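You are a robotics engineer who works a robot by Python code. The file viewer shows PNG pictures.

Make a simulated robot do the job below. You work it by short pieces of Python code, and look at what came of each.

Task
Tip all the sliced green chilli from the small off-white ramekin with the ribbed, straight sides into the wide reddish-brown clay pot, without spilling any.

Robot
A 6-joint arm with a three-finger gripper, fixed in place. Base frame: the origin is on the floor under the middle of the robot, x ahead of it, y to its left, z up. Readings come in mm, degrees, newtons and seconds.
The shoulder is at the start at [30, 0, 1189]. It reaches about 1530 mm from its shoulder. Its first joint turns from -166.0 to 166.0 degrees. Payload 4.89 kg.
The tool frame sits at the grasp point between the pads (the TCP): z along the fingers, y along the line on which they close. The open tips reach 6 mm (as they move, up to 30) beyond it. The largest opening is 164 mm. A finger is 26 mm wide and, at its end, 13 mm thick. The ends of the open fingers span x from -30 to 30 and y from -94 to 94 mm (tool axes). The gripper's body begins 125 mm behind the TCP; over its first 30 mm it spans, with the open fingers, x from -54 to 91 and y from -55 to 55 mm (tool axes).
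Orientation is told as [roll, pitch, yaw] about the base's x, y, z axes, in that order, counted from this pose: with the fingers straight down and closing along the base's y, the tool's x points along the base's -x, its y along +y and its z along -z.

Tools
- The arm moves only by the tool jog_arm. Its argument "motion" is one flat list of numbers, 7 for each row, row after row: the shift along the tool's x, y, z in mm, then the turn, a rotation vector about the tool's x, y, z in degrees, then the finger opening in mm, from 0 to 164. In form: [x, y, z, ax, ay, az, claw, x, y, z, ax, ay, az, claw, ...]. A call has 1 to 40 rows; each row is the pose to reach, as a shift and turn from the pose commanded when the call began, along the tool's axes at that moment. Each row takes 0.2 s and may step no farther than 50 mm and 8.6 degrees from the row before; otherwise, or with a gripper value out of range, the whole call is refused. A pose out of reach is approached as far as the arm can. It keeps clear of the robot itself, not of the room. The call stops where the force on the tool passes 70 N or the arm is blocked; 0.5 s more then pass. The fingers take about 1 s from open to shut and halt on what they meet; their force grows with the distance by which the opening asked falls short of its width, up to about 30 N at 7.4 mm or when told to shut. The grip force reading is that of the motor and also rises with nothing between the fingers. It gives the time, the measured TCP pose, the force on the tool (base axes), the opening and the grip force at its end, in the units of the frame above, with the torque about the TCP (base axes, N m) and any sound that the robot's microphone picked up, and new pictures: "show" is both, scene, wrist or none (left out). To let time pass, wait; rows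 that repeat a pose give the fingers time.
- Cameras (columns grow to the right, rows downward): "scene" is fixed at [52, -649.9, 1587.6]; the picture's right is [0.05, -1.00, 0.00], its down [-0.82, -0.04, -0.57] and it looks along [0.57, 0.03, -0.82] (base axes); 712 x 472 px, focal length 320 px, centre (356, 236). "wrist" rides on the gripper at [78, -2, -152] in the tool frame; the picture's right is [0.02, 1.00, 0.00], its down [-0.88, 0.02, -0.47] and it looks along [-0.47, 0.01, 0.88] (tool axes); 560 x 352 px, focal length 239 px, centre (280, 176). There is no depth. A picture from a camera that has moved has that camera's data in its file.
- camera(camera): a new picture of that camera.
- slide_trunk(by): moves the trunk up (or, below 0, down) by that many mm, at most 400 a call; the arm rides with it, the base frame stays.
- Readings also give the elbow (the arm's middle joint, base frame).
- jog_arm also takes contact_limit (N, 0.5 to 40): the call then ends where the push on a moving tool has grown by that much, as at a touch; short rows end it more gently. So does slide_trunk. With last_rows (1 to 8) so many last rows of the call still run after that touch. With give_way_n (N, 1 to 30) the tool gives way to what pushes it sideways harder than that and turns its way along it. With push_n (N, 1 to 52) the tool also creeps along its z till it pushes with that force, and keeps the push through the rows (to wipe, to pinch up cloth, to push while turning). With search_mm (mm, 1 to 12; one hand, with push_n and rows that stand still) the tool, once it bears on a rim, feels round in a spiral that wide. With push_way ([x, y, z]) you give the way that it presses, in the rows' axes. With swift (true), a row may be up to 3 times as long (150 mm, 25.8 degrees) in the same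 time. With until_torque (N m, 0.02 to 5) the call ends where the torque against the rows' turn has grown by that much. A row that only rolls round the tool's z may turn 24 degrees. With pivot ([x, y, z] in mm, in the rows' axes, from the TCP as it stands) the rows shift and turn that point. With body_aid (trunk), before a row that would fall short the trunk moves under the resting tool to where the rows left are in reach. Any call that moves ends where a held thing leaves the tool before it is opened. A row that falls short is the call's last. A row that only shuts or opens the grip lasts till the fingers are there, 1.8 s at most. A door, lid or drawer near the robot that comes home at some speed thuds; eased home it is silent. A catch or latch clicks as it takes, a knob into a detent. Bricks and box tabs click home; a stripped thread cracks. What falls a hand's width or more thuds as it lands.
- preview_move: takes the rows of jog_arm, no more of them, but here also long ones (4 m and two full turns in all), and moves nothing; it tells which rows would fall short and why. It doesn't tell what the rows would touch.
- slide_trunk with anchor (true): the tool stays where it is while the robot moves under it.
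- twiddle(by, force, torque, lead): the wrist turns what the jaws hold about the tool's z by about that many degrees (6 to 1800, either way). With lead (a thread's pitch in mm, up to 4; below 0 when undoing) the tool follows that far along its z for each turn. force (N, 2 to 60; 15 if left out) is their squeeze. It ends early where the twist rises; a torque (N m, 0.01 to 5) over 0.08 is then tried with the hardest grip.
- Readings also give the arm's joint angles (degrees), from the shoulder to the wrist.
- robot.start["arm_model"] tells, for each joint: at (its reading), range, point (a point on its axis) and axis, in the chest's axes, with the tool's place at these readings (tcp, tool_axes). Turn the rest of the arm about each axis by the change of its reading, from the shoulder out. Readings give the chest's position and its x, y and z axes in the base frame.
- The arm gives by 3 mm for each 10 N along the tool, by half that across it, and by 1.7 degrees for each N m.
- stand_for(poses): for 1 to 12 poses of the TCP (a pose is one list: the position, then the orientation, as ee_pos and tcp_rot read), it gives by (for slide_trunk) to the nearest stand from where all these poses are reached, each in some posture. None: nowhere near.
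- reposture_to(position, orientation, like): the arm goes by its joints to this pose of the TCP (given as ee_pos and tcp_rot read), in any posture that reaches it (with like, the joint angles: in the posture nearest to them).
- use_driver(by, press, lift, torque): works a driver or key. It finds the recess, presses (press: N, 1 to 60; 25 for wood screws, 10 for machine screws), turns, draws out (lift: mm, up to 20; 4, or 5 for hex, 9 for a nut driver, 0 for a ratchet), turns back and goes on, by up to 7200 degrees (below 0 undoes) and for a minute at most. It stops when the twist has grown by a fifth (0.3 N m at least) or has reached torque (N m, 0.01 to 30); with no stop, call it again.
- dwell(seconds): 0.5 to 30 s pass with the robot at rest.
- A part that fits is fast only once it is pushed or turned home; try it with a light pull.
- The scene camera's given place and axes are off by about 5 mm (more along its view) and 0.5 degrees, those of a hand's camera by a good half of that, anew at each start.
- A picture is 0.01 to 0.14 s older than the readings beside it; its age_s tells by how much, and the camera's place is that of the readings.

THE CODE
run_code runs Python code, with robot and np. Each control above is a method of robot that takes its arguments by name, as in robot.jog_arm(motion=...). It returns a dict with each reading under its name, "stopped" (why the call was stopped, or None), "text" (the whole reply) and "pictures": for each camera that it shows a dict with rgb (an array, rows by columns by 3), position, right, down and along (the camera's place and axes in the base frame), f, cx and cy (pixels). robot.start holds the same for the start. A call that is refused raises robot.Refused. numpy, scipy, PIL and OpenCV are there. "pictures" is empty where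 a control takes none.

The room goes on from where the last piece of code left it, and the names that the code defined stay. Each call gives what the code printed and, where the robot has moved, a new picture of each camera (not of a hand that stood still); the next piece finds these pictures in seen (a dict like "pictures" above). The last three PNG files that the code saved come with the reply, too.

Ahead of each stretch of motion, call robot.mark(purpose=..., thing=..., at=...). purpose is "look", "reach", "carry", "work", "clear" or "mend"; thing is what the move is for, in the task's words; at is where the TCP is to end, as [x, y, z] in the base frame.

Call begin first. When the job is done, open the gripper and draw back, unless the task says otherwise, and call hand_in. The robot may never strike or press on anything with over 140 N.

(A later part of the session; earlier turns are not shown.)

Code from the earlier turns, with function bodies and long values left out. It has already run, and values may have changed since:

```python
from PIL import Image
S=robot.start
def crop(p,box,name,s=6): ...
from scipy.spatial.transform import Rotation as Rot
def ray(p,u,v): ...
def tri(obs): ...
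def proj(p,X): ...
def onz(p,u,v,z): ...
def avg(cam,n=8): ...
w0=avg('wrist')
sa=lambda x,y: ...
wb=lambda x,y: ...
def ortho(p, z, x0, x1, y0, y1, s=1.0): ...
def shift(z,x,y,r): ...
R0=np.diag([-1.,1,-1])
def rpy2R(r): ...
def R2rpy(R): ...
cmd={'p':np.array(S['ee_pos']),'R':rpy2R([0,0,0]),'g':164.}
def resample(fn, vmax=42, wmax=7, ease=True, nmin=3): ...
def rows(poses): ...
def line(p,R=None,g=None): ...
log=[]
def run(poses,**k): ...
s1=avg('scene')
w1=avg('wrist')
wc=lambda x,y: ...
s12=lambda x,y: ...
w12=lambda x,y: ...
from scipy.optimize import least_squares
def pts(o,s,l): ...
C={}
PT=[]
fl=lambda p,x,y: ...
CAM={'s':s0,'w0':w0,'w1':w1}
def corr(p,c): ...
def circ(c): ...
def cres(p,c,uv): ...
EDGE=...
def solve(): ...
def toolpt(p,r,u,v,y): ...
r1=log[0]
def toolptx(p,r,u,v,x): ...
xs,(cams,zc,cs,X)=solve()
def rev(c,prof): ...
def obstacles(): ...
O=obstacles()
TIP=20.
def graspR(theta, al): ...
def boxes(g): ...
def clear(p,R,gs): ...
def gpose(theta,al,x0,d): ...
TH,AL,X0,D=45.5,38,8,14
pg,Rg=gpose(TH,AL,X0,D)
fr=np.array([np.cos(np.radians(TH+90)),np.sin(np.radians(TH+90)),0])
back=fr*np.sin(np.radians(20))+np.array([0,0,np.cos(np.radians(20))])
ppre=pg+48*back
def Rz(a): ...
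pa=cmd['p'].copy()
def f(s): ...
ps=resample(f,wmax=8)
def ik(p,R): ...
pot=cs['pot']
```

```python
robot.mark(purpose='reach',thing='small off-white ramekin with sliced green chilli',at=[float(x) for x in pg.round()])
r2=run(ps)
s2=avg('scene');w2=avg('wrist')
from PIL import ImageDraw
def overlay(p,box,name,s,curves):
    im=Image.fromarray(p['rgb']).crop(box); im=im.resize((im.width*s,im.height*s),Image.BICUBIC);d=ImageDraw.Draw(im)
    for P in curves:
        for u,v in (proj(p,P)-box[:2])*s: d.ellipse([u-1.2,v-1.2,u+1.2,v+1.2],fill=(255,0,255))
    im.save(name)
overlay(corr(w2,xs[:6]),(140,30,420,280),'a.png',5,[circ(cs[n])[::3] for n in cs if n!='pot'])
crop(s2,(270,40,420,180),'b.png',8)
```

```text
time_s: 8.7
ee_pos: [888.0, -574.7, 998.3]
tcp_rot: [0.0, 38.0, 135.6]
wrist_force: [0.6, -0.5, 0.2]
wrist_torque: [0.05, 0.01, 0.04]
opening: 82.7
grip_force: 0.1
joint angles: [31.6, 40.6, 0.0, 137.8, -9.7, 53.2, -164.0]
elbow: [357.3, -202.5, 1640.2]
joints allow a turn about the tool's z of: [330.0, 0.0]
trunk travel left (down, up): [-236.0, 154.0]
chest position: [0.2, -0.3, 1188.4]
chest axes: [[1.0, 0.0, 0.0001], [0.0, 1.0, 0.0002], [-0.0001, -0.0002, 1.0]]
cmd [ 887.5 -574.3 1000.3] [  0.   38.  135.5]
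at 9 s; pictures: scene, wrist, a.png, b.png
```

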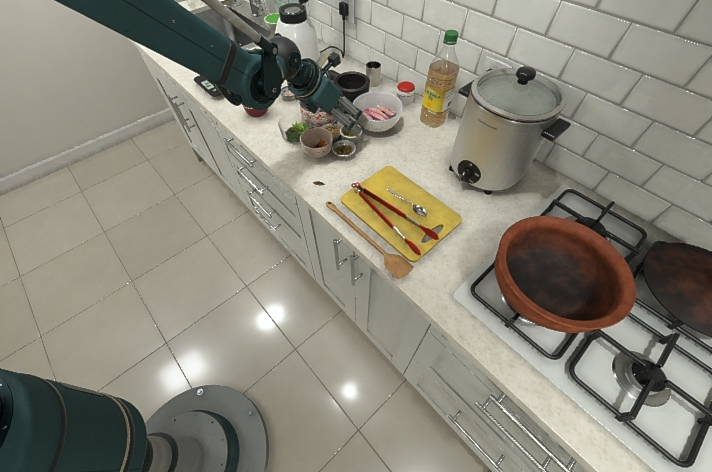

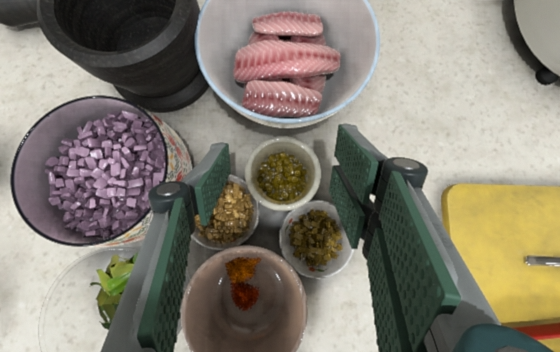

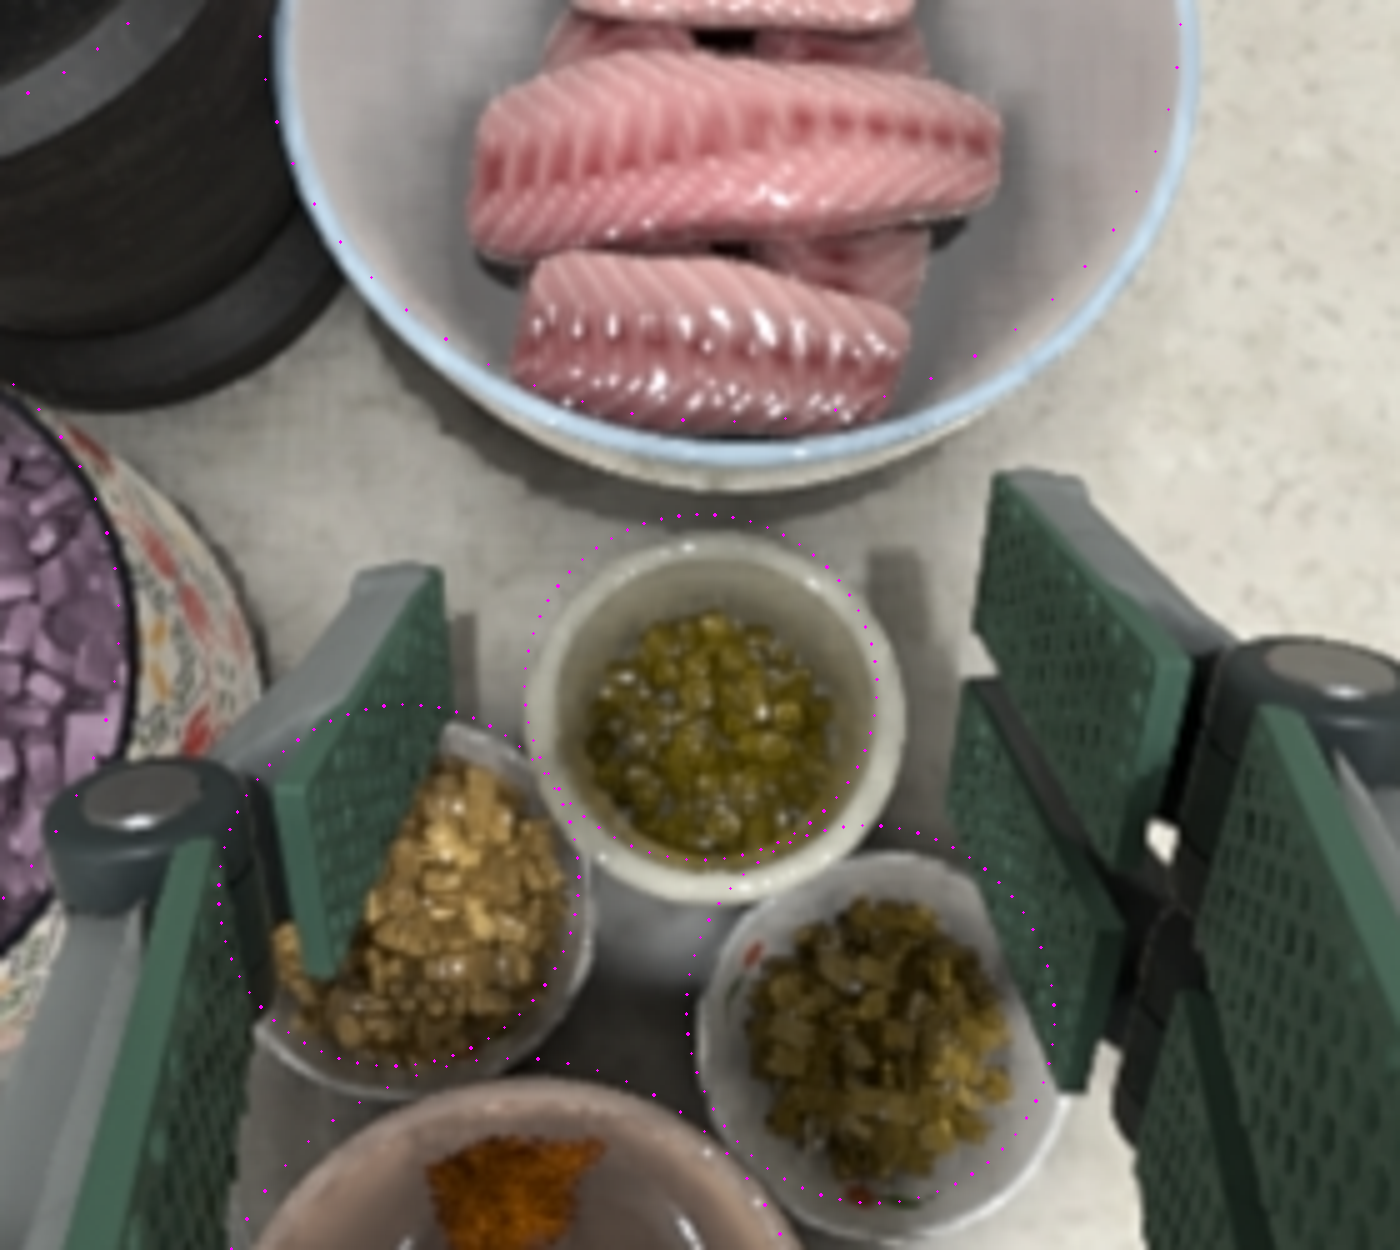

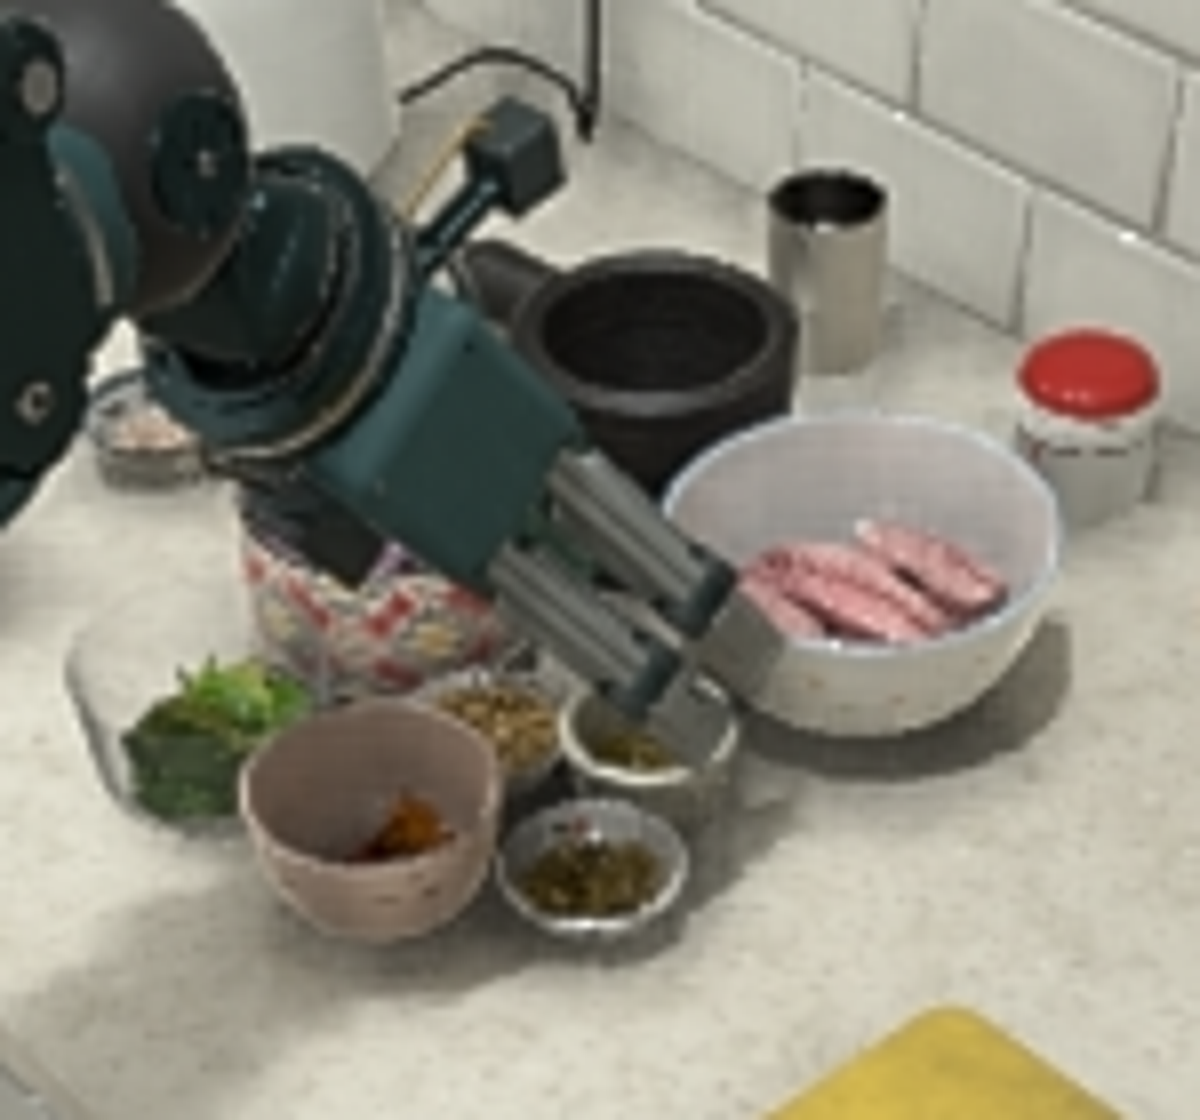

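```python
print(proj(cams['s'],w2['position']),(proj(cams['s'],w2['position'])-[270,40])*8)
crop(w2,(190,110,400,290),'a.png',7)
crop(w1,(160,110,410,260),'b.png',6)
crop(w0,(360,120,540,290),'c.png',6)
```

```text
[335.81629648  65.51806337] [526.5303718  204.14450699]
at 9 s; pictures: a.png, b.png, c.png
```

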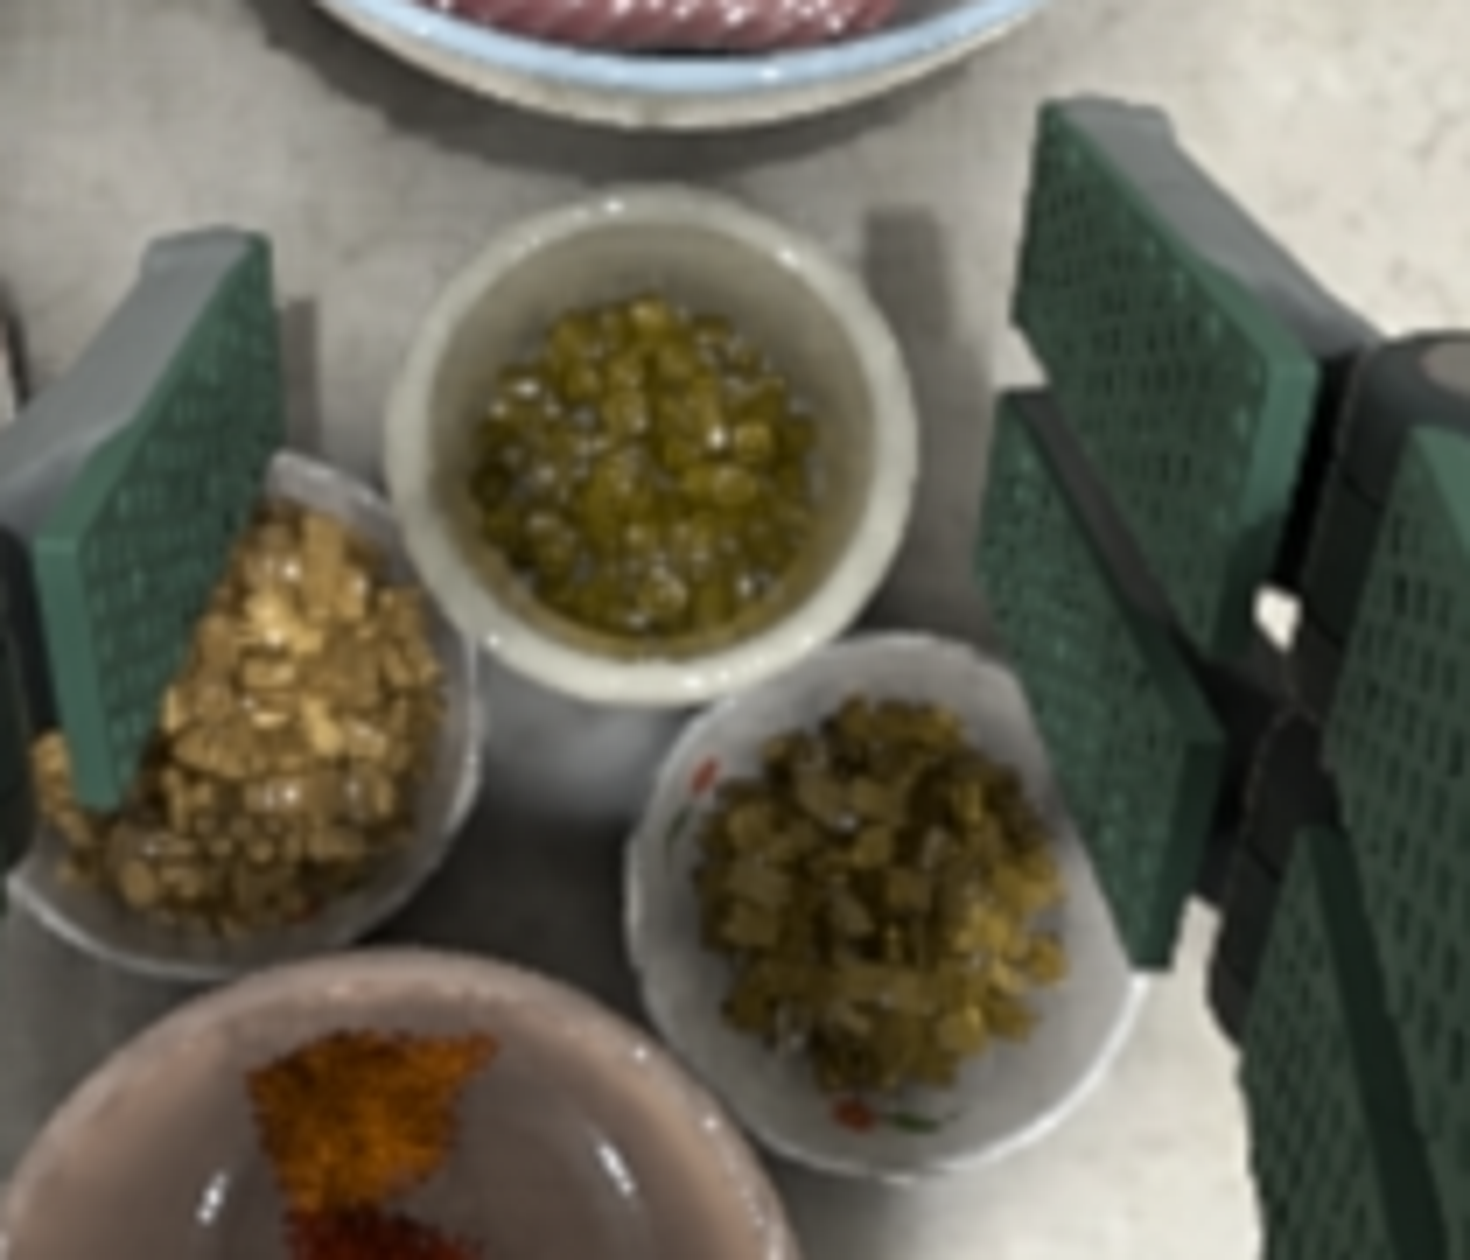

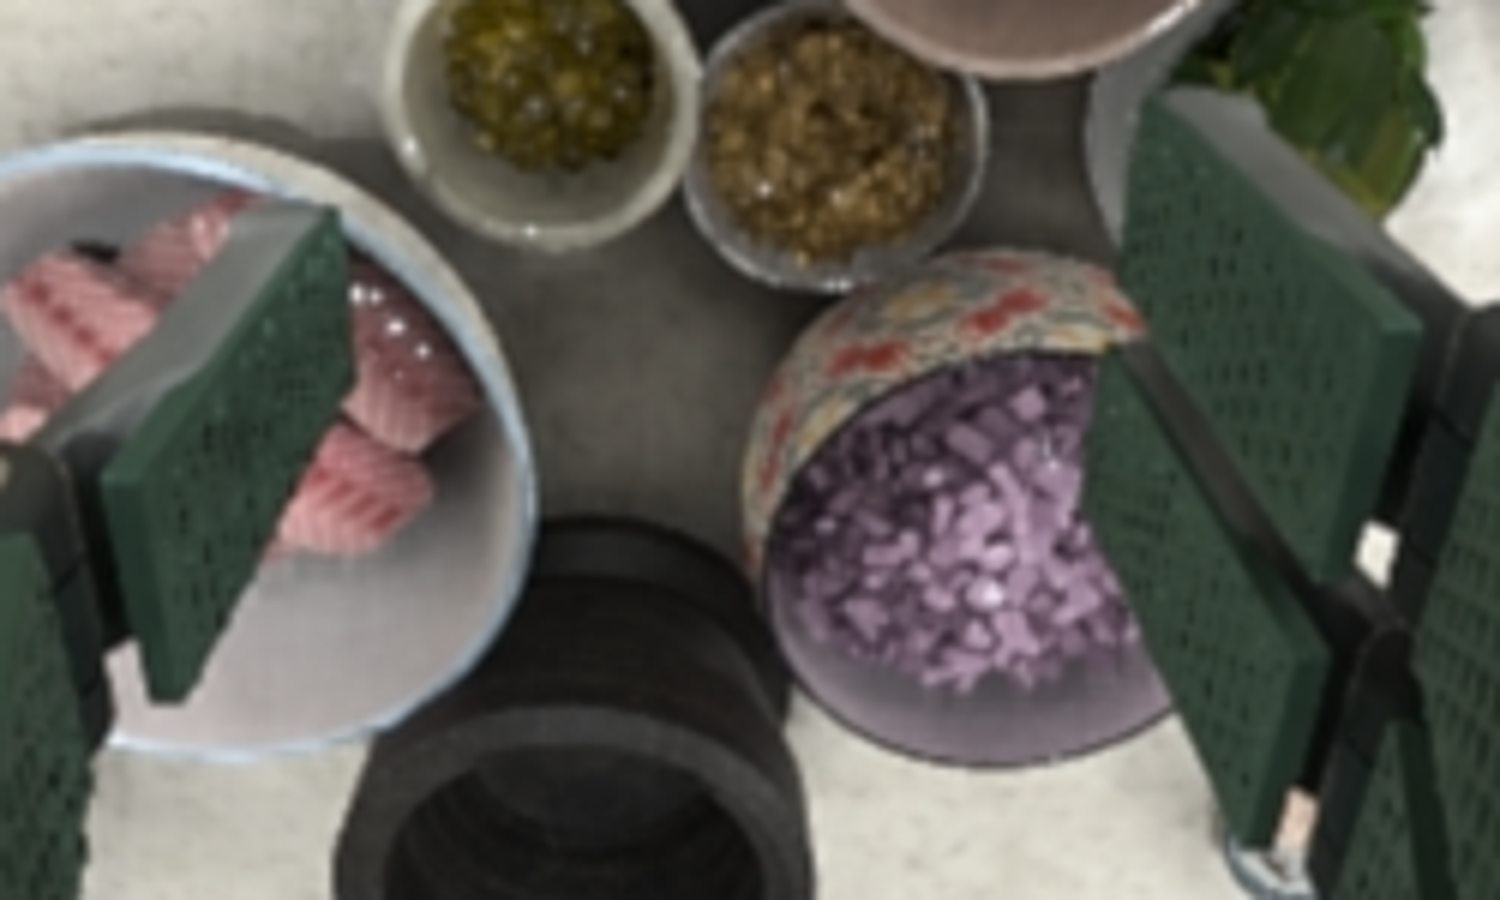

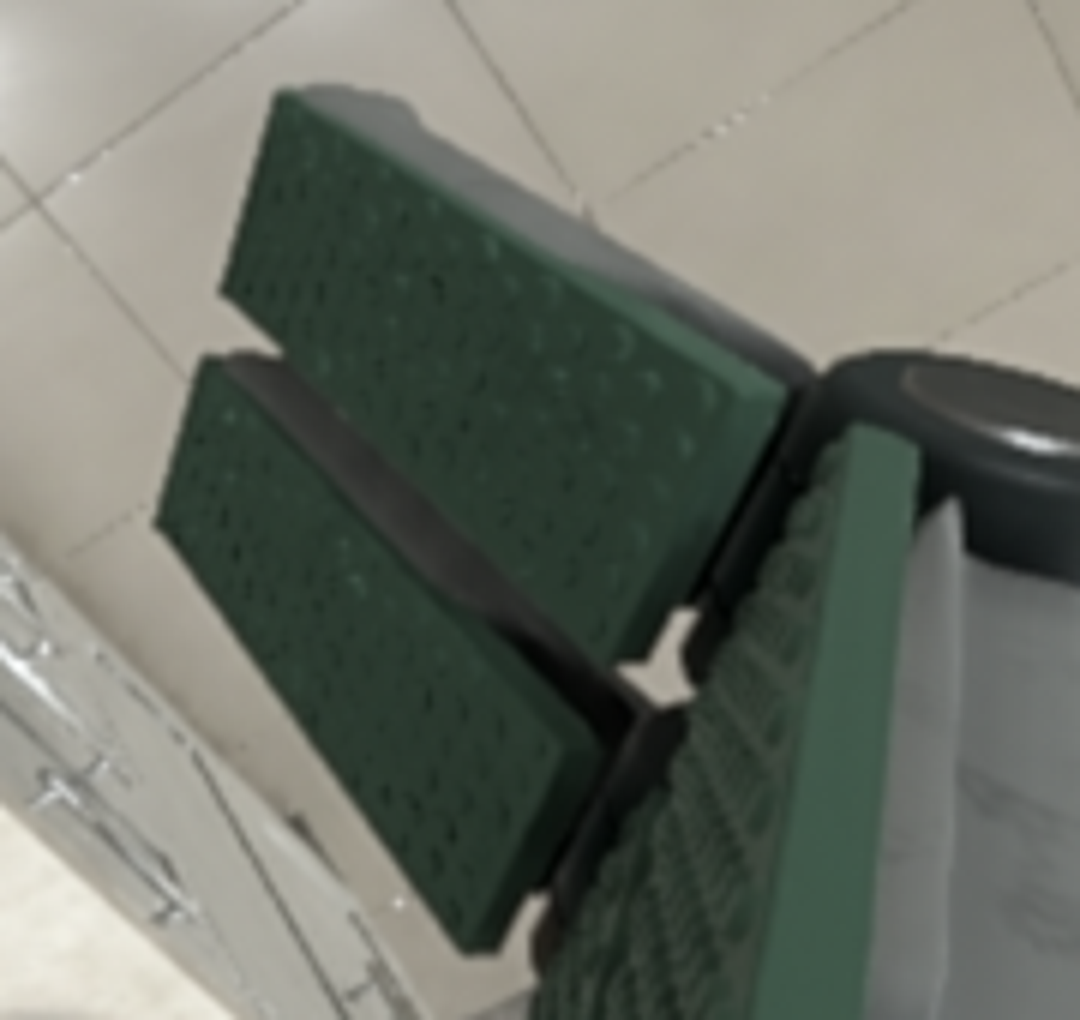

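```python
CAM['w2']=w2
C['ram']['obs'].append(('w2',pts((190,110),7,[(408,440),(895,440),(655,202),(650,682),(480,272),(828,272),(478,613),(825,613)])))
C['front']['obs'].append(('w2',pts((190,110),7,[(632,900),(680,750),(900,638),(1000,660),(905,1172),(1060,1095),(1135,990),(720,1105)])))
C['ginger']['obs'].append(('w2',pts((190,110),7,[(290,462),(380,510),(476,700),(440,835),(340,935),(190,972),(20,885)])))
C['white']['obs'].append(('w2',pts((140,30),5,[(283,50),(310,200),(420,345),(580,432),(740,455),(900,428),(1060,340),(1165,185),(1190,40)])))
C['pink']['obs'].append(('w2',pts((190,110),7,[(380,972),(640,1055),(740,1170),(140,1070),(30,1230)])))
C['onion']['obs'].append(('w2',np.vstack([pts((140,30),5,[(10,400),(95,520),(130,670),(115,760)]),[[12,180],[95,97],[80,245]]])))
FP={'w2':(r2,pts((190,110),7,[(268,235),(284,440),(76,545),(120,805),(1042,102),(1010,320),(1275,368),(1000,395),(973,575),(1193,742),(1135,968)])),
    'w1':(r1,pts((160,110),6,[(338,208),(354,385),(138,485),(183,700),(1145,97),(1113,280),(1385,328),(1105,345),(1078,500),(1298,655),(1240,855)])),
    'w0':(S,np.vstack([pts((0,60),6,[(985,555),(1026,745),(580,905),(np.nan,np.nan)]),pts((360,120),6,[(277,92),(219,290),(755,398),(202,358),(154,522),(570,745),(468,952)])]))}
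def padpts(g,t,w,o,L,e):
    h=g/2+e
    return np.array([[w,-h,t],[-w,-h,t],[w,-h,t-L],[-w,-h,t-L],[o+w,h,t],[o-w,h,t],[o+w,h,t-L],[-o+w,h,t],[-o-w,h,t],[-o+w,h,t-L],[-o-w,h,t-L]])
def solve2(kprior=0.001,fprior=0.001):
    names=list(CAM)
    x0=np.r_[np.zeros(6+6*len(names)),905,np.concatenate([c['x0'] for c in C.values()]),np.concatenate([p.get('x0',onz(CAM[p['obs'][0][0]],*p['obs'][0][1],0 if p['z']=='floor' else 905)) for p in PT]),20,18,6,12.5,17,66,0,0,0,0]
    def unpack(x):
        cams={}
        for i,n in enumerate(names):
            cams[n]=corr(CAM[n],x[6+6*i:12+6*i]+(x[:6] if n!='s' else 0))
            if n!='s': cams[n]['f']=cams[n]['f']*(1+x[-1])
        k=6+6*len(names);return cams,x[k],dict(zip(C,x[k+1:k+1+4*len(C)].reshape(-1,4))),x[k+1+4*len(C):-10].reshape(-1,3)
    def res(x,pr=False):
        cams,zc,cs,X=unpack(x);r=list(x[:6]/[3,3,4,.3,.3,.3])
        def und(cn,uv):
            p=CAM[cn];c=np.array([p['cx'],p['cy']]);q=(uv-c)/p['f'];return c+(uv-c)*(1+x[-2 if cn=='s' else -3]*(q**2).sum(-1,keepdims=True))
        for i,n in enumerate(names): r+=list(x[6+6*i:12+6*i]/([5,5,8,.5,.5,.5] if n=='s' else [.7,.7,.7,.15,.15,.15]))
        for n,c in C.items():
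            for cn,uv in c['obs']:
                e=np.array(cres(cams[cn],cs[n],und(cn,uv)));r+=list(e/0.4)
                if pr and np.abs(e).max()>0.8: print(n,cn,e.round(1))
        for p,Xi in zip(PT,X):
            for cn,uv in p['obs']: r+=list((proj(cams[cn],Xi)-und(cn,uv))/0.4)
            if p['z']=='floor': r.append(Xi[2])
            if p['z']=='counter': r.append(Xi[2]-zc)
        for (cn,(rr,uv)),t in zip(FP.items(),x[-10:-7]):
            P=padpts(rr['opening'],t,*x[-7:-3])@rpy2R(rr['tcp_rot']).T+rr['ee_pos'];c=corr(CAM[cn],x[:6]);c['f']*=1+x[-1]
            e=np.nan_to_num(proj(c,P)-und(cn,uv));r+=list(e.ravel()/0.7)
            if pr: print(cn,np.abs(e).max(0).round(1))
        r+=[(zc-905)/10,(x[-8]-6)/1,x[-3]/kprior,x[-2]/kprior,x[-1]/fprior]
        return np.array(r)
    o=least_squares(res,x0,loss='soft_l1',x_scale='jac');print('cost',o.cost,len(o.fun),o.x[:6+6*len(names)].reshape(-1,6).round(2),o.x[-10:].round(3));res(o.x,True)
    U=unpack(o.x);print({k:v.round(1) for k,v in U[2].items()},U[1])
    return o.x,U
np.set_printoptions(suppress=True,linewidth=160)
xa,Ua=solve2()
xb,Ub=solve2(0.05,0.02)
```

```text
cost 136.0566049390264 320 [[-2.65 -0.89  1.64  0.45  0.33  0.1 ]
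 [-0.16  1.08  0.58 -0.35 -0.65  0.08]
 [-0.    0.23 -0.09 -0.38 -0.05  0.02]
 [ 0.17 -0.15 -0.42 -0.13  0.03 -0.03]
 [-0.   -0.17  0.61 -0.03 -0.    0.  ]] [25.008 23.848  5.944 12.406 16.539 67.943  1.286  0.    -0.    -0.001]
front w1 [ 0.1 -0.9  0.1 -0.2 -0.2  0.6  0.1  0. ]
front w2 [-0.1 -0.7 -0.1  0.7  0.4 -1.3 -0.1  0.6]
ginger w1 [-0.4  0.4  0.2  0.2 -1.1  0.6 -1.1]
ginger w0 [ 0.  -1.  -0.2 -0.4]
white w1 [-0.2  0.4  0.  -0.9 -2.4  0.2  0.4  0.1 -0.7]
white w0 [-0.2 -1.   0.2  0.3  0.  -0.3  0.2  0.4]
white w2 [-1.4  0.2  0.6  0.3 -0.2 -0.4  0.2 -0.2  0.3]
onion w1 [ 0.6  0.2 -0.  -1.2 -0.2 -0.2]
onion w2 [ 0.7 -1.3 -0.2 -0.1 -0.   0.1  0.1]
pink w2 [ 0.4  0.2 -0.4 -0.5 -3. ]
pot s [ 0.2 -0.8  0.3  1.1  0.2 -0.3  0.8  0.5 -0.6  0.   1.   0. ]
pot w0 [-0.1 -0.7  1.4 -1.7 -0.5 -1.   0.6 -0.5 -0.2]
w2 [1.8 1.9]
w1 [1.9 1.8]
w0 [3.8 1.3]
{'ram': array([ 894.5, -583.8,  944.6,   32.7]), 'front': array([ 828.3, -565.5,  931.5,   35. ]), 'ginger': array([ 909.4, -516.4,  930.1,   35. ]), 'white': array([ 976. , -664.7,  980.4,   79.3]), 'onion': array([ 997.6, -471.6,  978.4,   59.1]), 'pink': array([ 832.5, -483.3,  963.3,   47.4]), 'mortar': array([1080.2, -576. ,  999.7,   58.9]), 'pot': array([  366.7, -1022.1,  1053.8,   120. ])} 907.2177618804967
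cost 130.15100399675828 320 [[ -2.4   -0.85   4.97   0.5    0.27   0.09]
 [  2.65   1.85 -18.    -0.7   -0.75   0.13]
 [  0.05   0.03   0.1   -0.05  -0.06   0.01]
 [  0.18  -0.02  -0.36  -0.14   0.04  -0.04]
 [  0.02  -0.19   0.33  -0.02   0.03   0.01]] [24.935 23.815  6.032 12.343 16.5   67.547  1.155  0.002 -0.004 -0.019]
front w1 [ 0.1 -0.9  0.1 -0.3 -0.2  0.5  0.1 -0. ]
front w2 [-0.1 -0.6 -0.1  0.7  0.4 -1.3 -0.1  0.6]
ginger w1 [-0.3  0.3  0.3  0.1 -1.1  0.8 -1.2]
ginger w0 [ 0.1 -1.  -0.3 -0.3]
white w1 [-0.1  0.3 -0.1 -0.9 -2.3  0.2  0.3  0.1 -0.6]
white w0 [-0.2 -1.1  0.1  0.2  0.  -0.3  0.2  0.5]
white w2 [-1.3  0.2  0.6  0.4 -0.1 -0.4  0.2 -0.2  0.4]
onion w1 [ 0.5  0.1 -0.  -1.2 -0.2 -0.1]
onion w2 [ 0.5 -1.4 -0.1 -0.   0.  -0.   0. ]
pink w2 [ 0.4  0.2 -0.3 -0.7 -3.2]
pot s [ 0.3 -0.7  0.4  1.1  0.  -0.4  0.8  0.6 -0.5  0.   0.9  0. ]
pot w0 [-0.  -0.8  1.3 -1.6 -0.2 -0.6  0.6 -0.6 -0.3]
w2 [1.6 1.7]
w1 [1.5 1.7]
w0 [2.4 1.4]
{'ram': array([ 894.8, -584.4,  942.4,   33.2]), 'front': array([ 827.6, -565.7,  929.3,   35.4]), 'ginger': array([ 909.9, -515.9,  927.7,   35.5]), 'white': array([ 977.5, -666.5,  978.6,   80.5]), 'onion': array([ 999.4, -470.6,  976.6,   60. ]), 'pink': array([ 832.1, -482.6,  961.5,   48. ]), 'mortar': array([1083.6, -576.6,  997.9,   60. ]), 'pot': array([  372.5, -1047.5,  1031.3,   127.1])} 906.9286539768672
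at 9 s; pictures: none, as the robot has not moved
```

```python
xs=xa;cams,zc,cs,X=Ua;TIP=25.4;O=obstacles()
cmd['p']=np.array(r2['ee_pos'])
for t in (43,44,45,46,47):
    for x0 in (6,7,8):
        print(t,x0,clear(*gpose(t,38,x0,15),(70,82)))
```

```text
43 6 {'front': 1.1, 'ginger': 3.7, 'white': 9.0, 'pink': 33.4, 'onion': 24.2}
43 7 {'front': 2.1, 'ginger': 4.7, 'white': 8.1, 'pink': 34.4, 'onion': 24.2}
43 8 {'front': 3.1, 'ginger': 5.7, 'white': 7.3, 'pink': 35.4, 'onion': 24.2}
44 6 {'front': 1.6, 'ginger': 3.0, 'white': 8.2, 'pink': 32.9, 'onion': 24.7}
44 7 {'front': 2.6, 'ginger': 4.0, 'white': 7.3, 'pink': 33.8, 'onion': 24.7}
44 8 {'front': 3.6, 'ginger': 5.0, 'white': 6.5, 'pink': 34.8, 'onion': 24.7}
45 6 {'front': 2.1, 'ginger': 2.3, 'white': 7.4, 'pink': 32.3, 'onion': 25.3}
45 7 {'front': 3.1, 'ginger': 3.2, 'white': 6.5, 'pink': 33.3, 'onion': 25.3}
45 8 {'front': 4.1, 'ginger': 4.2, 'white': 5.7, 'pink': 34.3, 'onion': 25.3}
46 6 {'front': 2.6, 'ginger': 1.5, 'white': 6.6, 'pink': 31.8, 'onion': 25.8}
46 7 {'front': 3.6, 'ginger': 2.5, 'white': 5.7, 'pink': 32.8, 'onion': 25.8}
46 8 {'front': 4.6, 'ginger': 3.5, 'white': 4.9, 'pink': 33.8, 'onion': 25.8}
47 6 {'front': 3.1, 'ginger': 0.8, 'white': 5.9, 'pink': 31.3, 'onion': 26.3}
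47 7 {'front': 4.1, 'ginger': 1.8, 'white': 5.0, 'pink': 32.3, 'onion': 26.3}
47 8 {'front': 5.1, 'ginger': 2.8, 'white': 4.1, 'pink': 33.3, 'onion': 26.3}
at 9 s; pictures: none, as the robot has not moved
```

```python
TH=45;pg,Rg=gpose(TH,38,7.5,15);print(pg)
robot.mark(purpose='reach',thing='small off-white ramekin with sliced green chilli',at=[float(x) for x in pg.round()])
ps=resample(line(pg,Rg,82),vmax=8)
print([min(clear(p,R,(g,)).values()) for p,R,g in ps])
r3=run(ps,contact_limit=4)
s3=avg('scene');w3=avg('wrist')
overlay(corr(w3,xs[:6]),(140,30,420,280),'a.png',5,[circ(cs[n])[::3] for n in cs if n!='pot'])
crop(s3,(290,80,410,180),'b.png',10)
```

```text
[ 894.20119718 -583.42732359  956.4065185 ]
[19.3, 16.5, 12.3, 10.3, 9.2, 8.4, 5.4, 4.0, 3.7]
time_s: 11.1
ee_pos: [894.9, -582.9, 957.4]
tcp_rot: [-0.2, 38.0, 134.9]
wrist_force: [-0.2, 0.0, 0.7]
wrist_torque: [-0.03, 0.01, -0.01]
opening: 82.7
grip_force: 0.0
joint angles: [31.7, 44.3, 0.0, 140.3, -9.9, 53.2, -163.5]
elbow: [382.0, -217.6, 1614.7]
joints allow a turn about the tool's z of: [330.0, -10.0]
trunk travel left (down, up): [-236.0, 154.0]
chest position: [0.4, -0.1, 1188.4]
chest axes: [[1.0, 0.0, -0.0001], [0.0, 1.0, 0.0], [0.0001, 0.0, 1.0]]
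cmd [ 894.2 -583.4  956.4] [  0.  38. 135.]
at 11 s; pictures: scene, wrist, a.png, b.png
```

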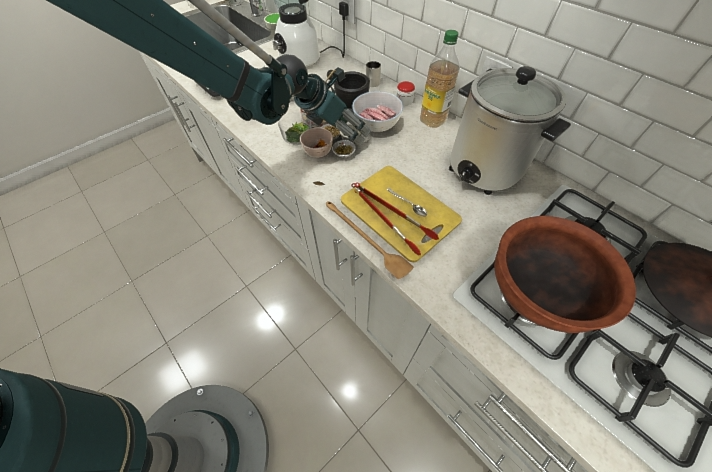

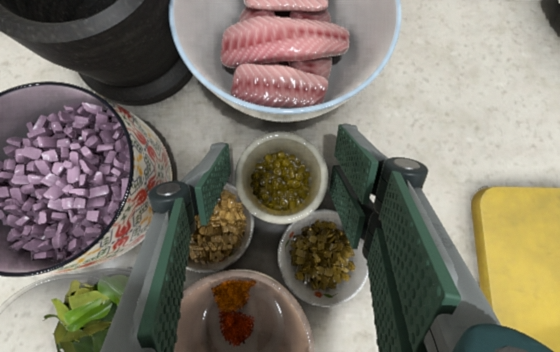

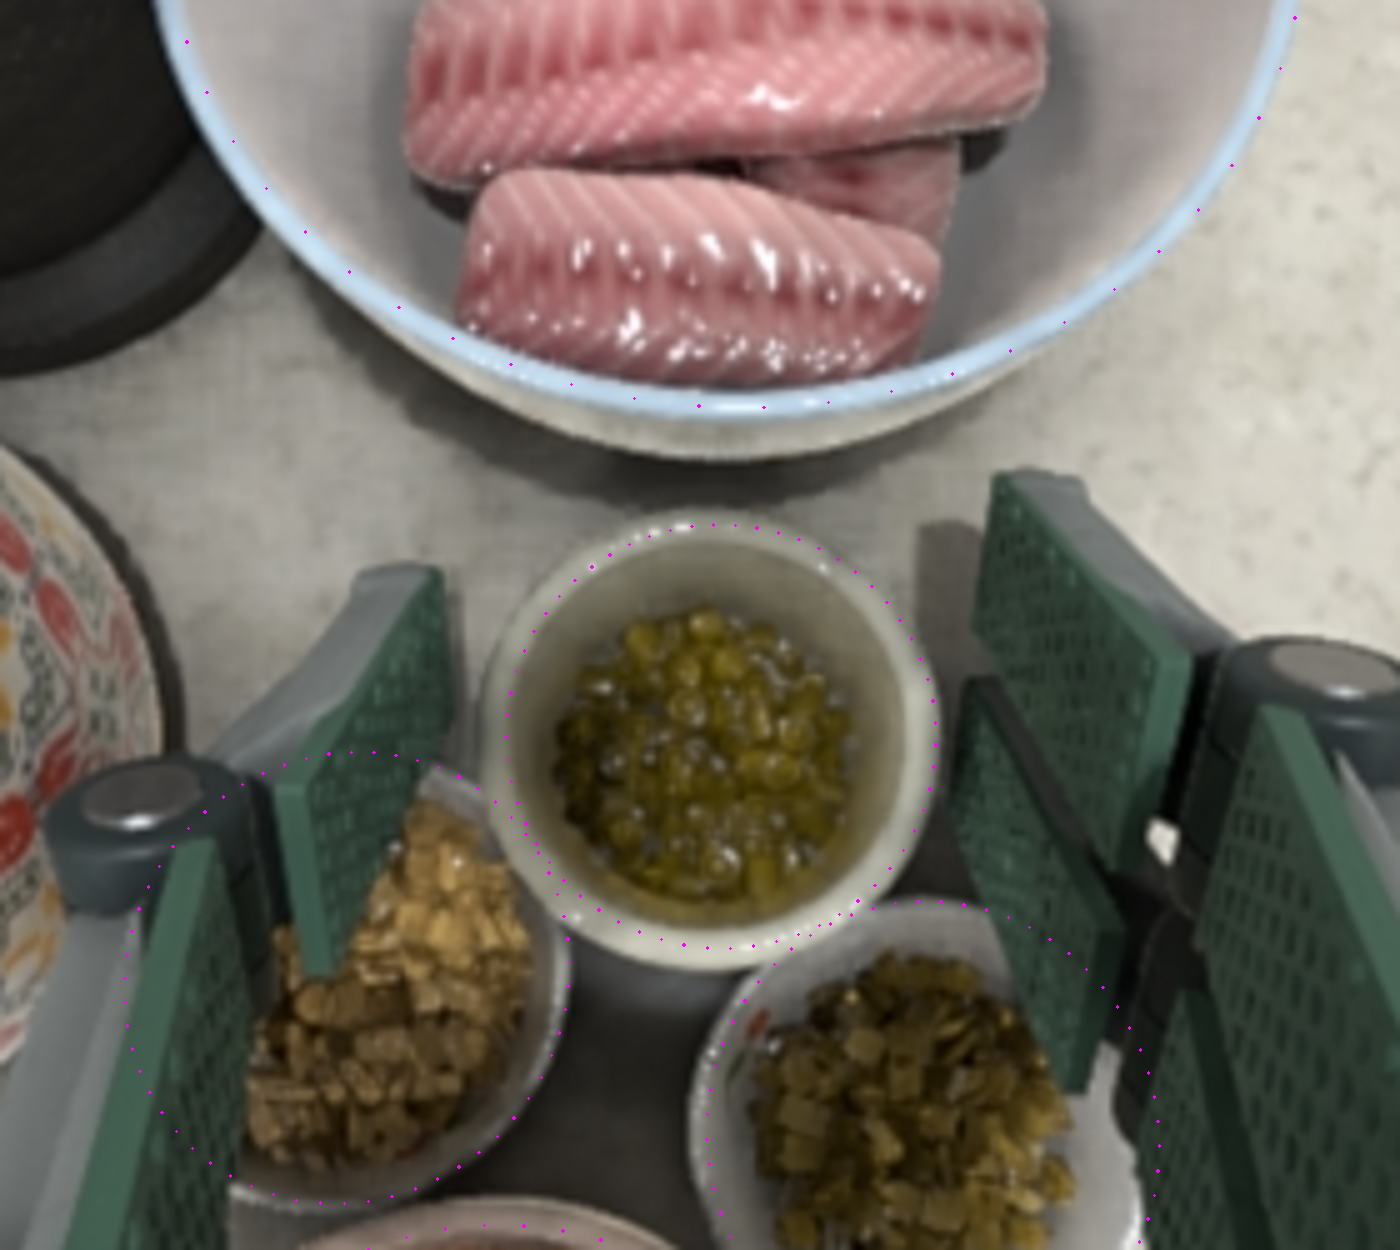

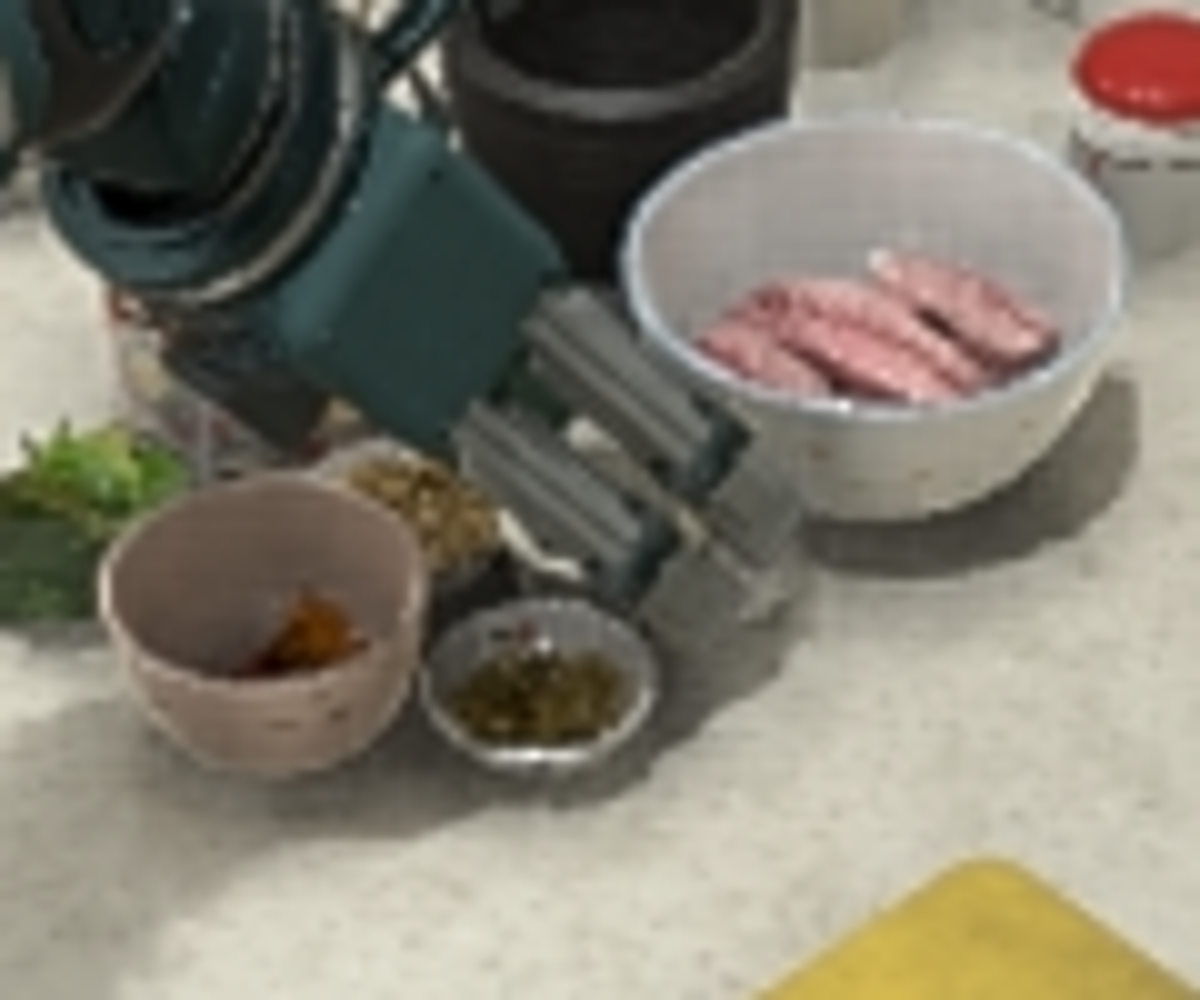

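```python
r4=run([(pg,Rg,g) for g in (76,70,64,58,58)])
w4=avg('wrist')
overlay(corr(w4,xs[:6]),(140,30,420,280),'a.png',5,[circ(cs[n])[::3] for n in cs if n!='pot'])
```

```text
time_s: 12.6
ee_pos: [894.8, -582.9, 957.4]
tcp_rot: [-0.2, 38.0, 134.9]
wrist_force: [-0.1, 0.2, -0.2]
mean force: [-0.01, 0.09, 0.08]
wrist_torque: [0.03, 0.03, -0.02]
opening: 68.9
grip_force: 27.6
joint angles: [31.7, 44.3, 0.0, 140.3, -9.9, 53.2, -163.5]
elbow: [382.0, -217.6, 1614.7]
joints allow a turn about the tool's z of: [330.0, -10.0]
trunk travel left (down, up): [-236.0, 154.0]
chest position: [0.3, -0.1, 1188.4]
chest axes: [[1.0, 0.0, 0.0], [0.0, 1.0, 0.0], [0.0, 0.0, 1.0]]
cmd [ 894.2 -583.4  956.4] [ -0.  38. 135.]
at 13 s; pictures: scene, wrist, a.png
```

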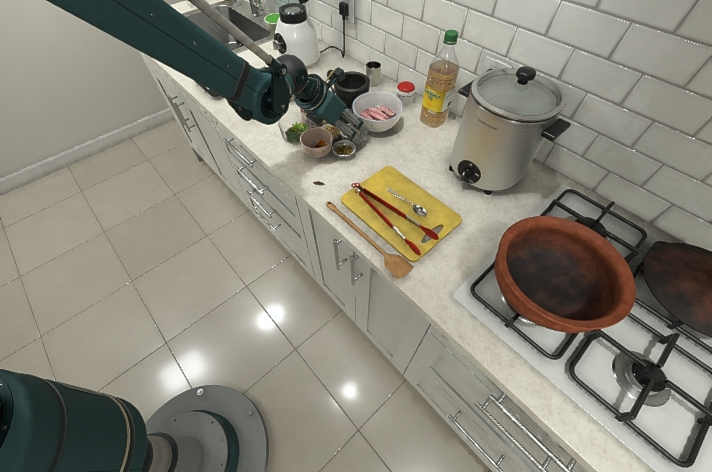

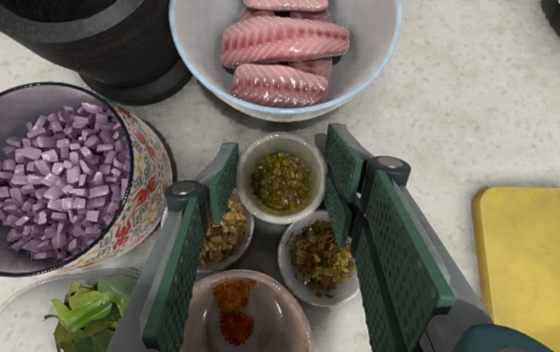

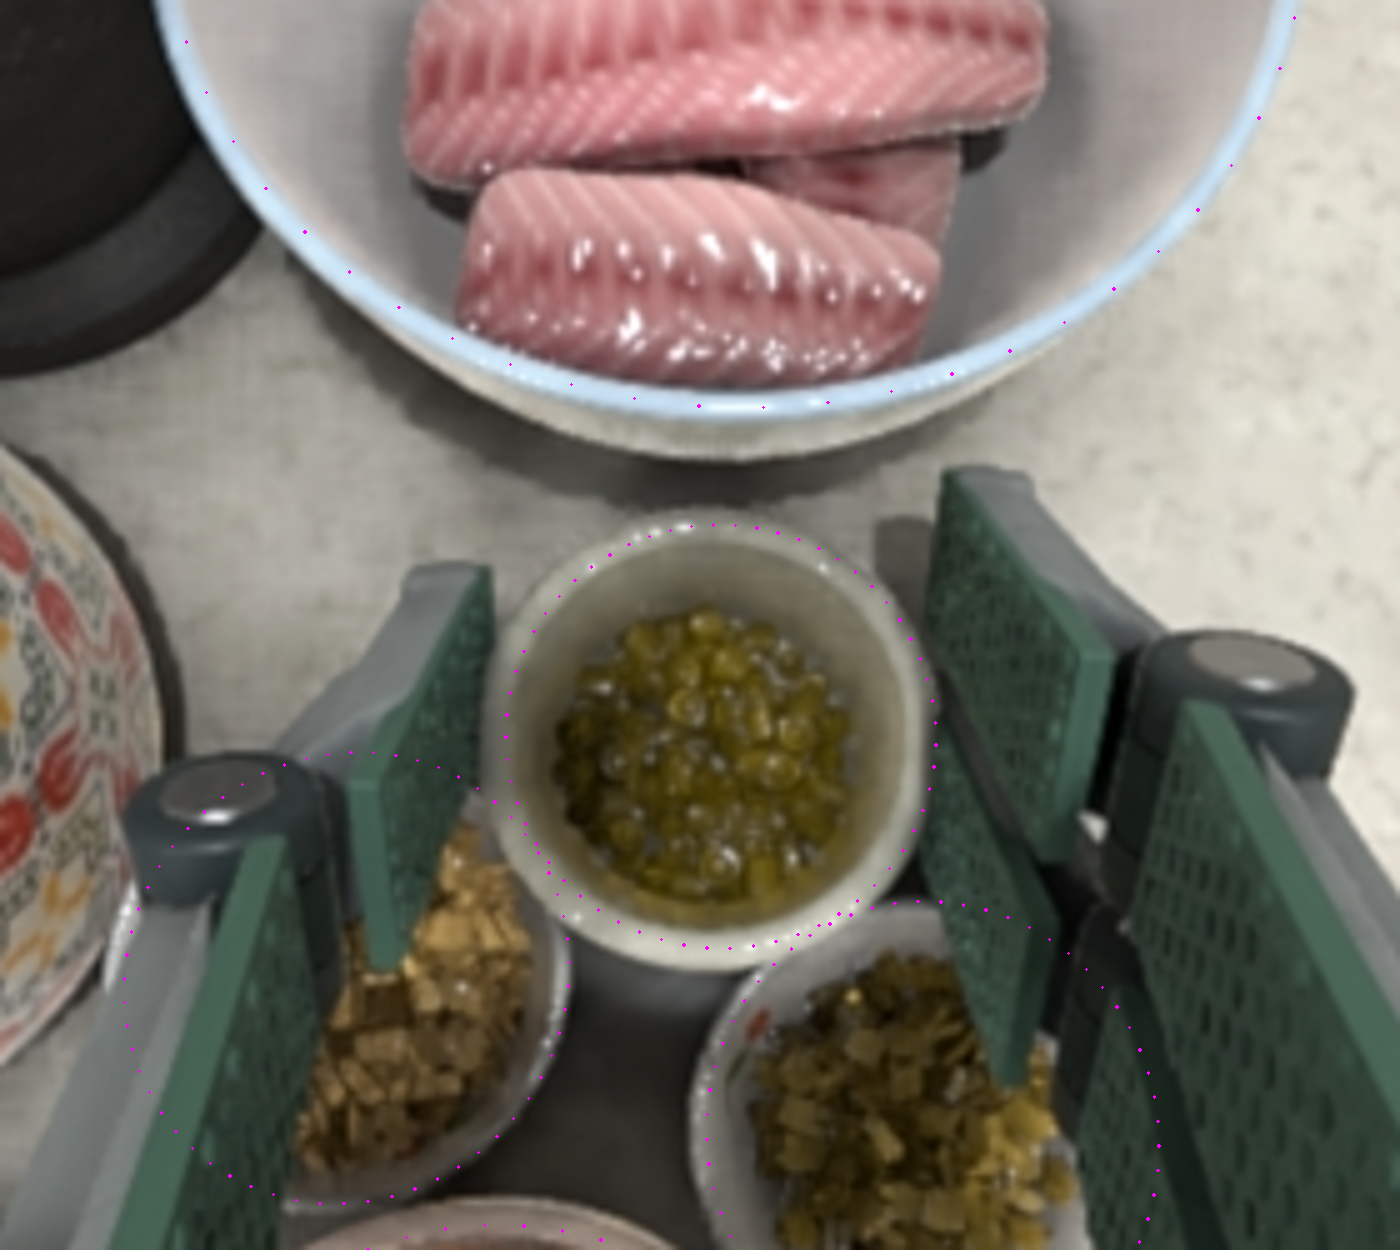

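```python
from scipy.interpolate import PchipInterpolator as Pc
az=lambda a:np.array([np.cos(np.radians(a)),np.sin(np.radians(a)),0])
Z=np.array([0,0,1.])
sh=Pc([0,17,27,36,50,85],[0,0.4,2.3,7,15,32])
liftp=lambda h:pg+Z*h+az(125)*float(sh(h))
ps=[(liftp(h),Rg,58) for h in (2,7,14,21,28,36,48,63,77,85)]
robot.mark(purpose='carry',thing='small off-white ramekin with sliced green chilli',at=[390.,-1030.,1140.])
r5=run(ps)
s5=avg('scene');w5=avg('wrist')
overlay(corr(w5,xs[:6]),(140,30,420,280),'a.png',5,[circ(cs[n])[::3] for n in cs if n not in('pot','ram')])
overlay(dict(cams['s'],rgb=s5['rgb']),(290,70,410,180),'b.png',10,[circ(cs[n])[::5] for n in cs if n not in('pot','ram')])
```

```text
time_s: 15.0
ee_pos: [875.1, -557.2, 1041.9]
tcp_rot: [-0.2, 38.0, 134.9]
wrist_force: [-0.5, -0.2, -0.8]
wrist_torque: [-0.01, -0.01, -0.02]
opening: 68.9
grip_force: 27.4
joint angles: [30.9, 36.3, 0.0, 135.5, -10.5, 53.4, -162.5]
elbow: [332.4, -180.2, 1667.7]
joints allow a turn about the tool's z of: [330.0, -10.0]
trunk travel left (down, up): [-236.0, 154.0]
chest position: [0.2, -0.1, 1188.4]
chest axes: [[1.0, 0.0, 0.0001], [0.0, 1.0, 0.0], [-0.0001, 0.0, 1.0]]
cmd [ 875.8 -557.2 1041.4] [ -0.  38. 135.]
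at 15 s; pictures: scene, wrist, a.png, b.png
```

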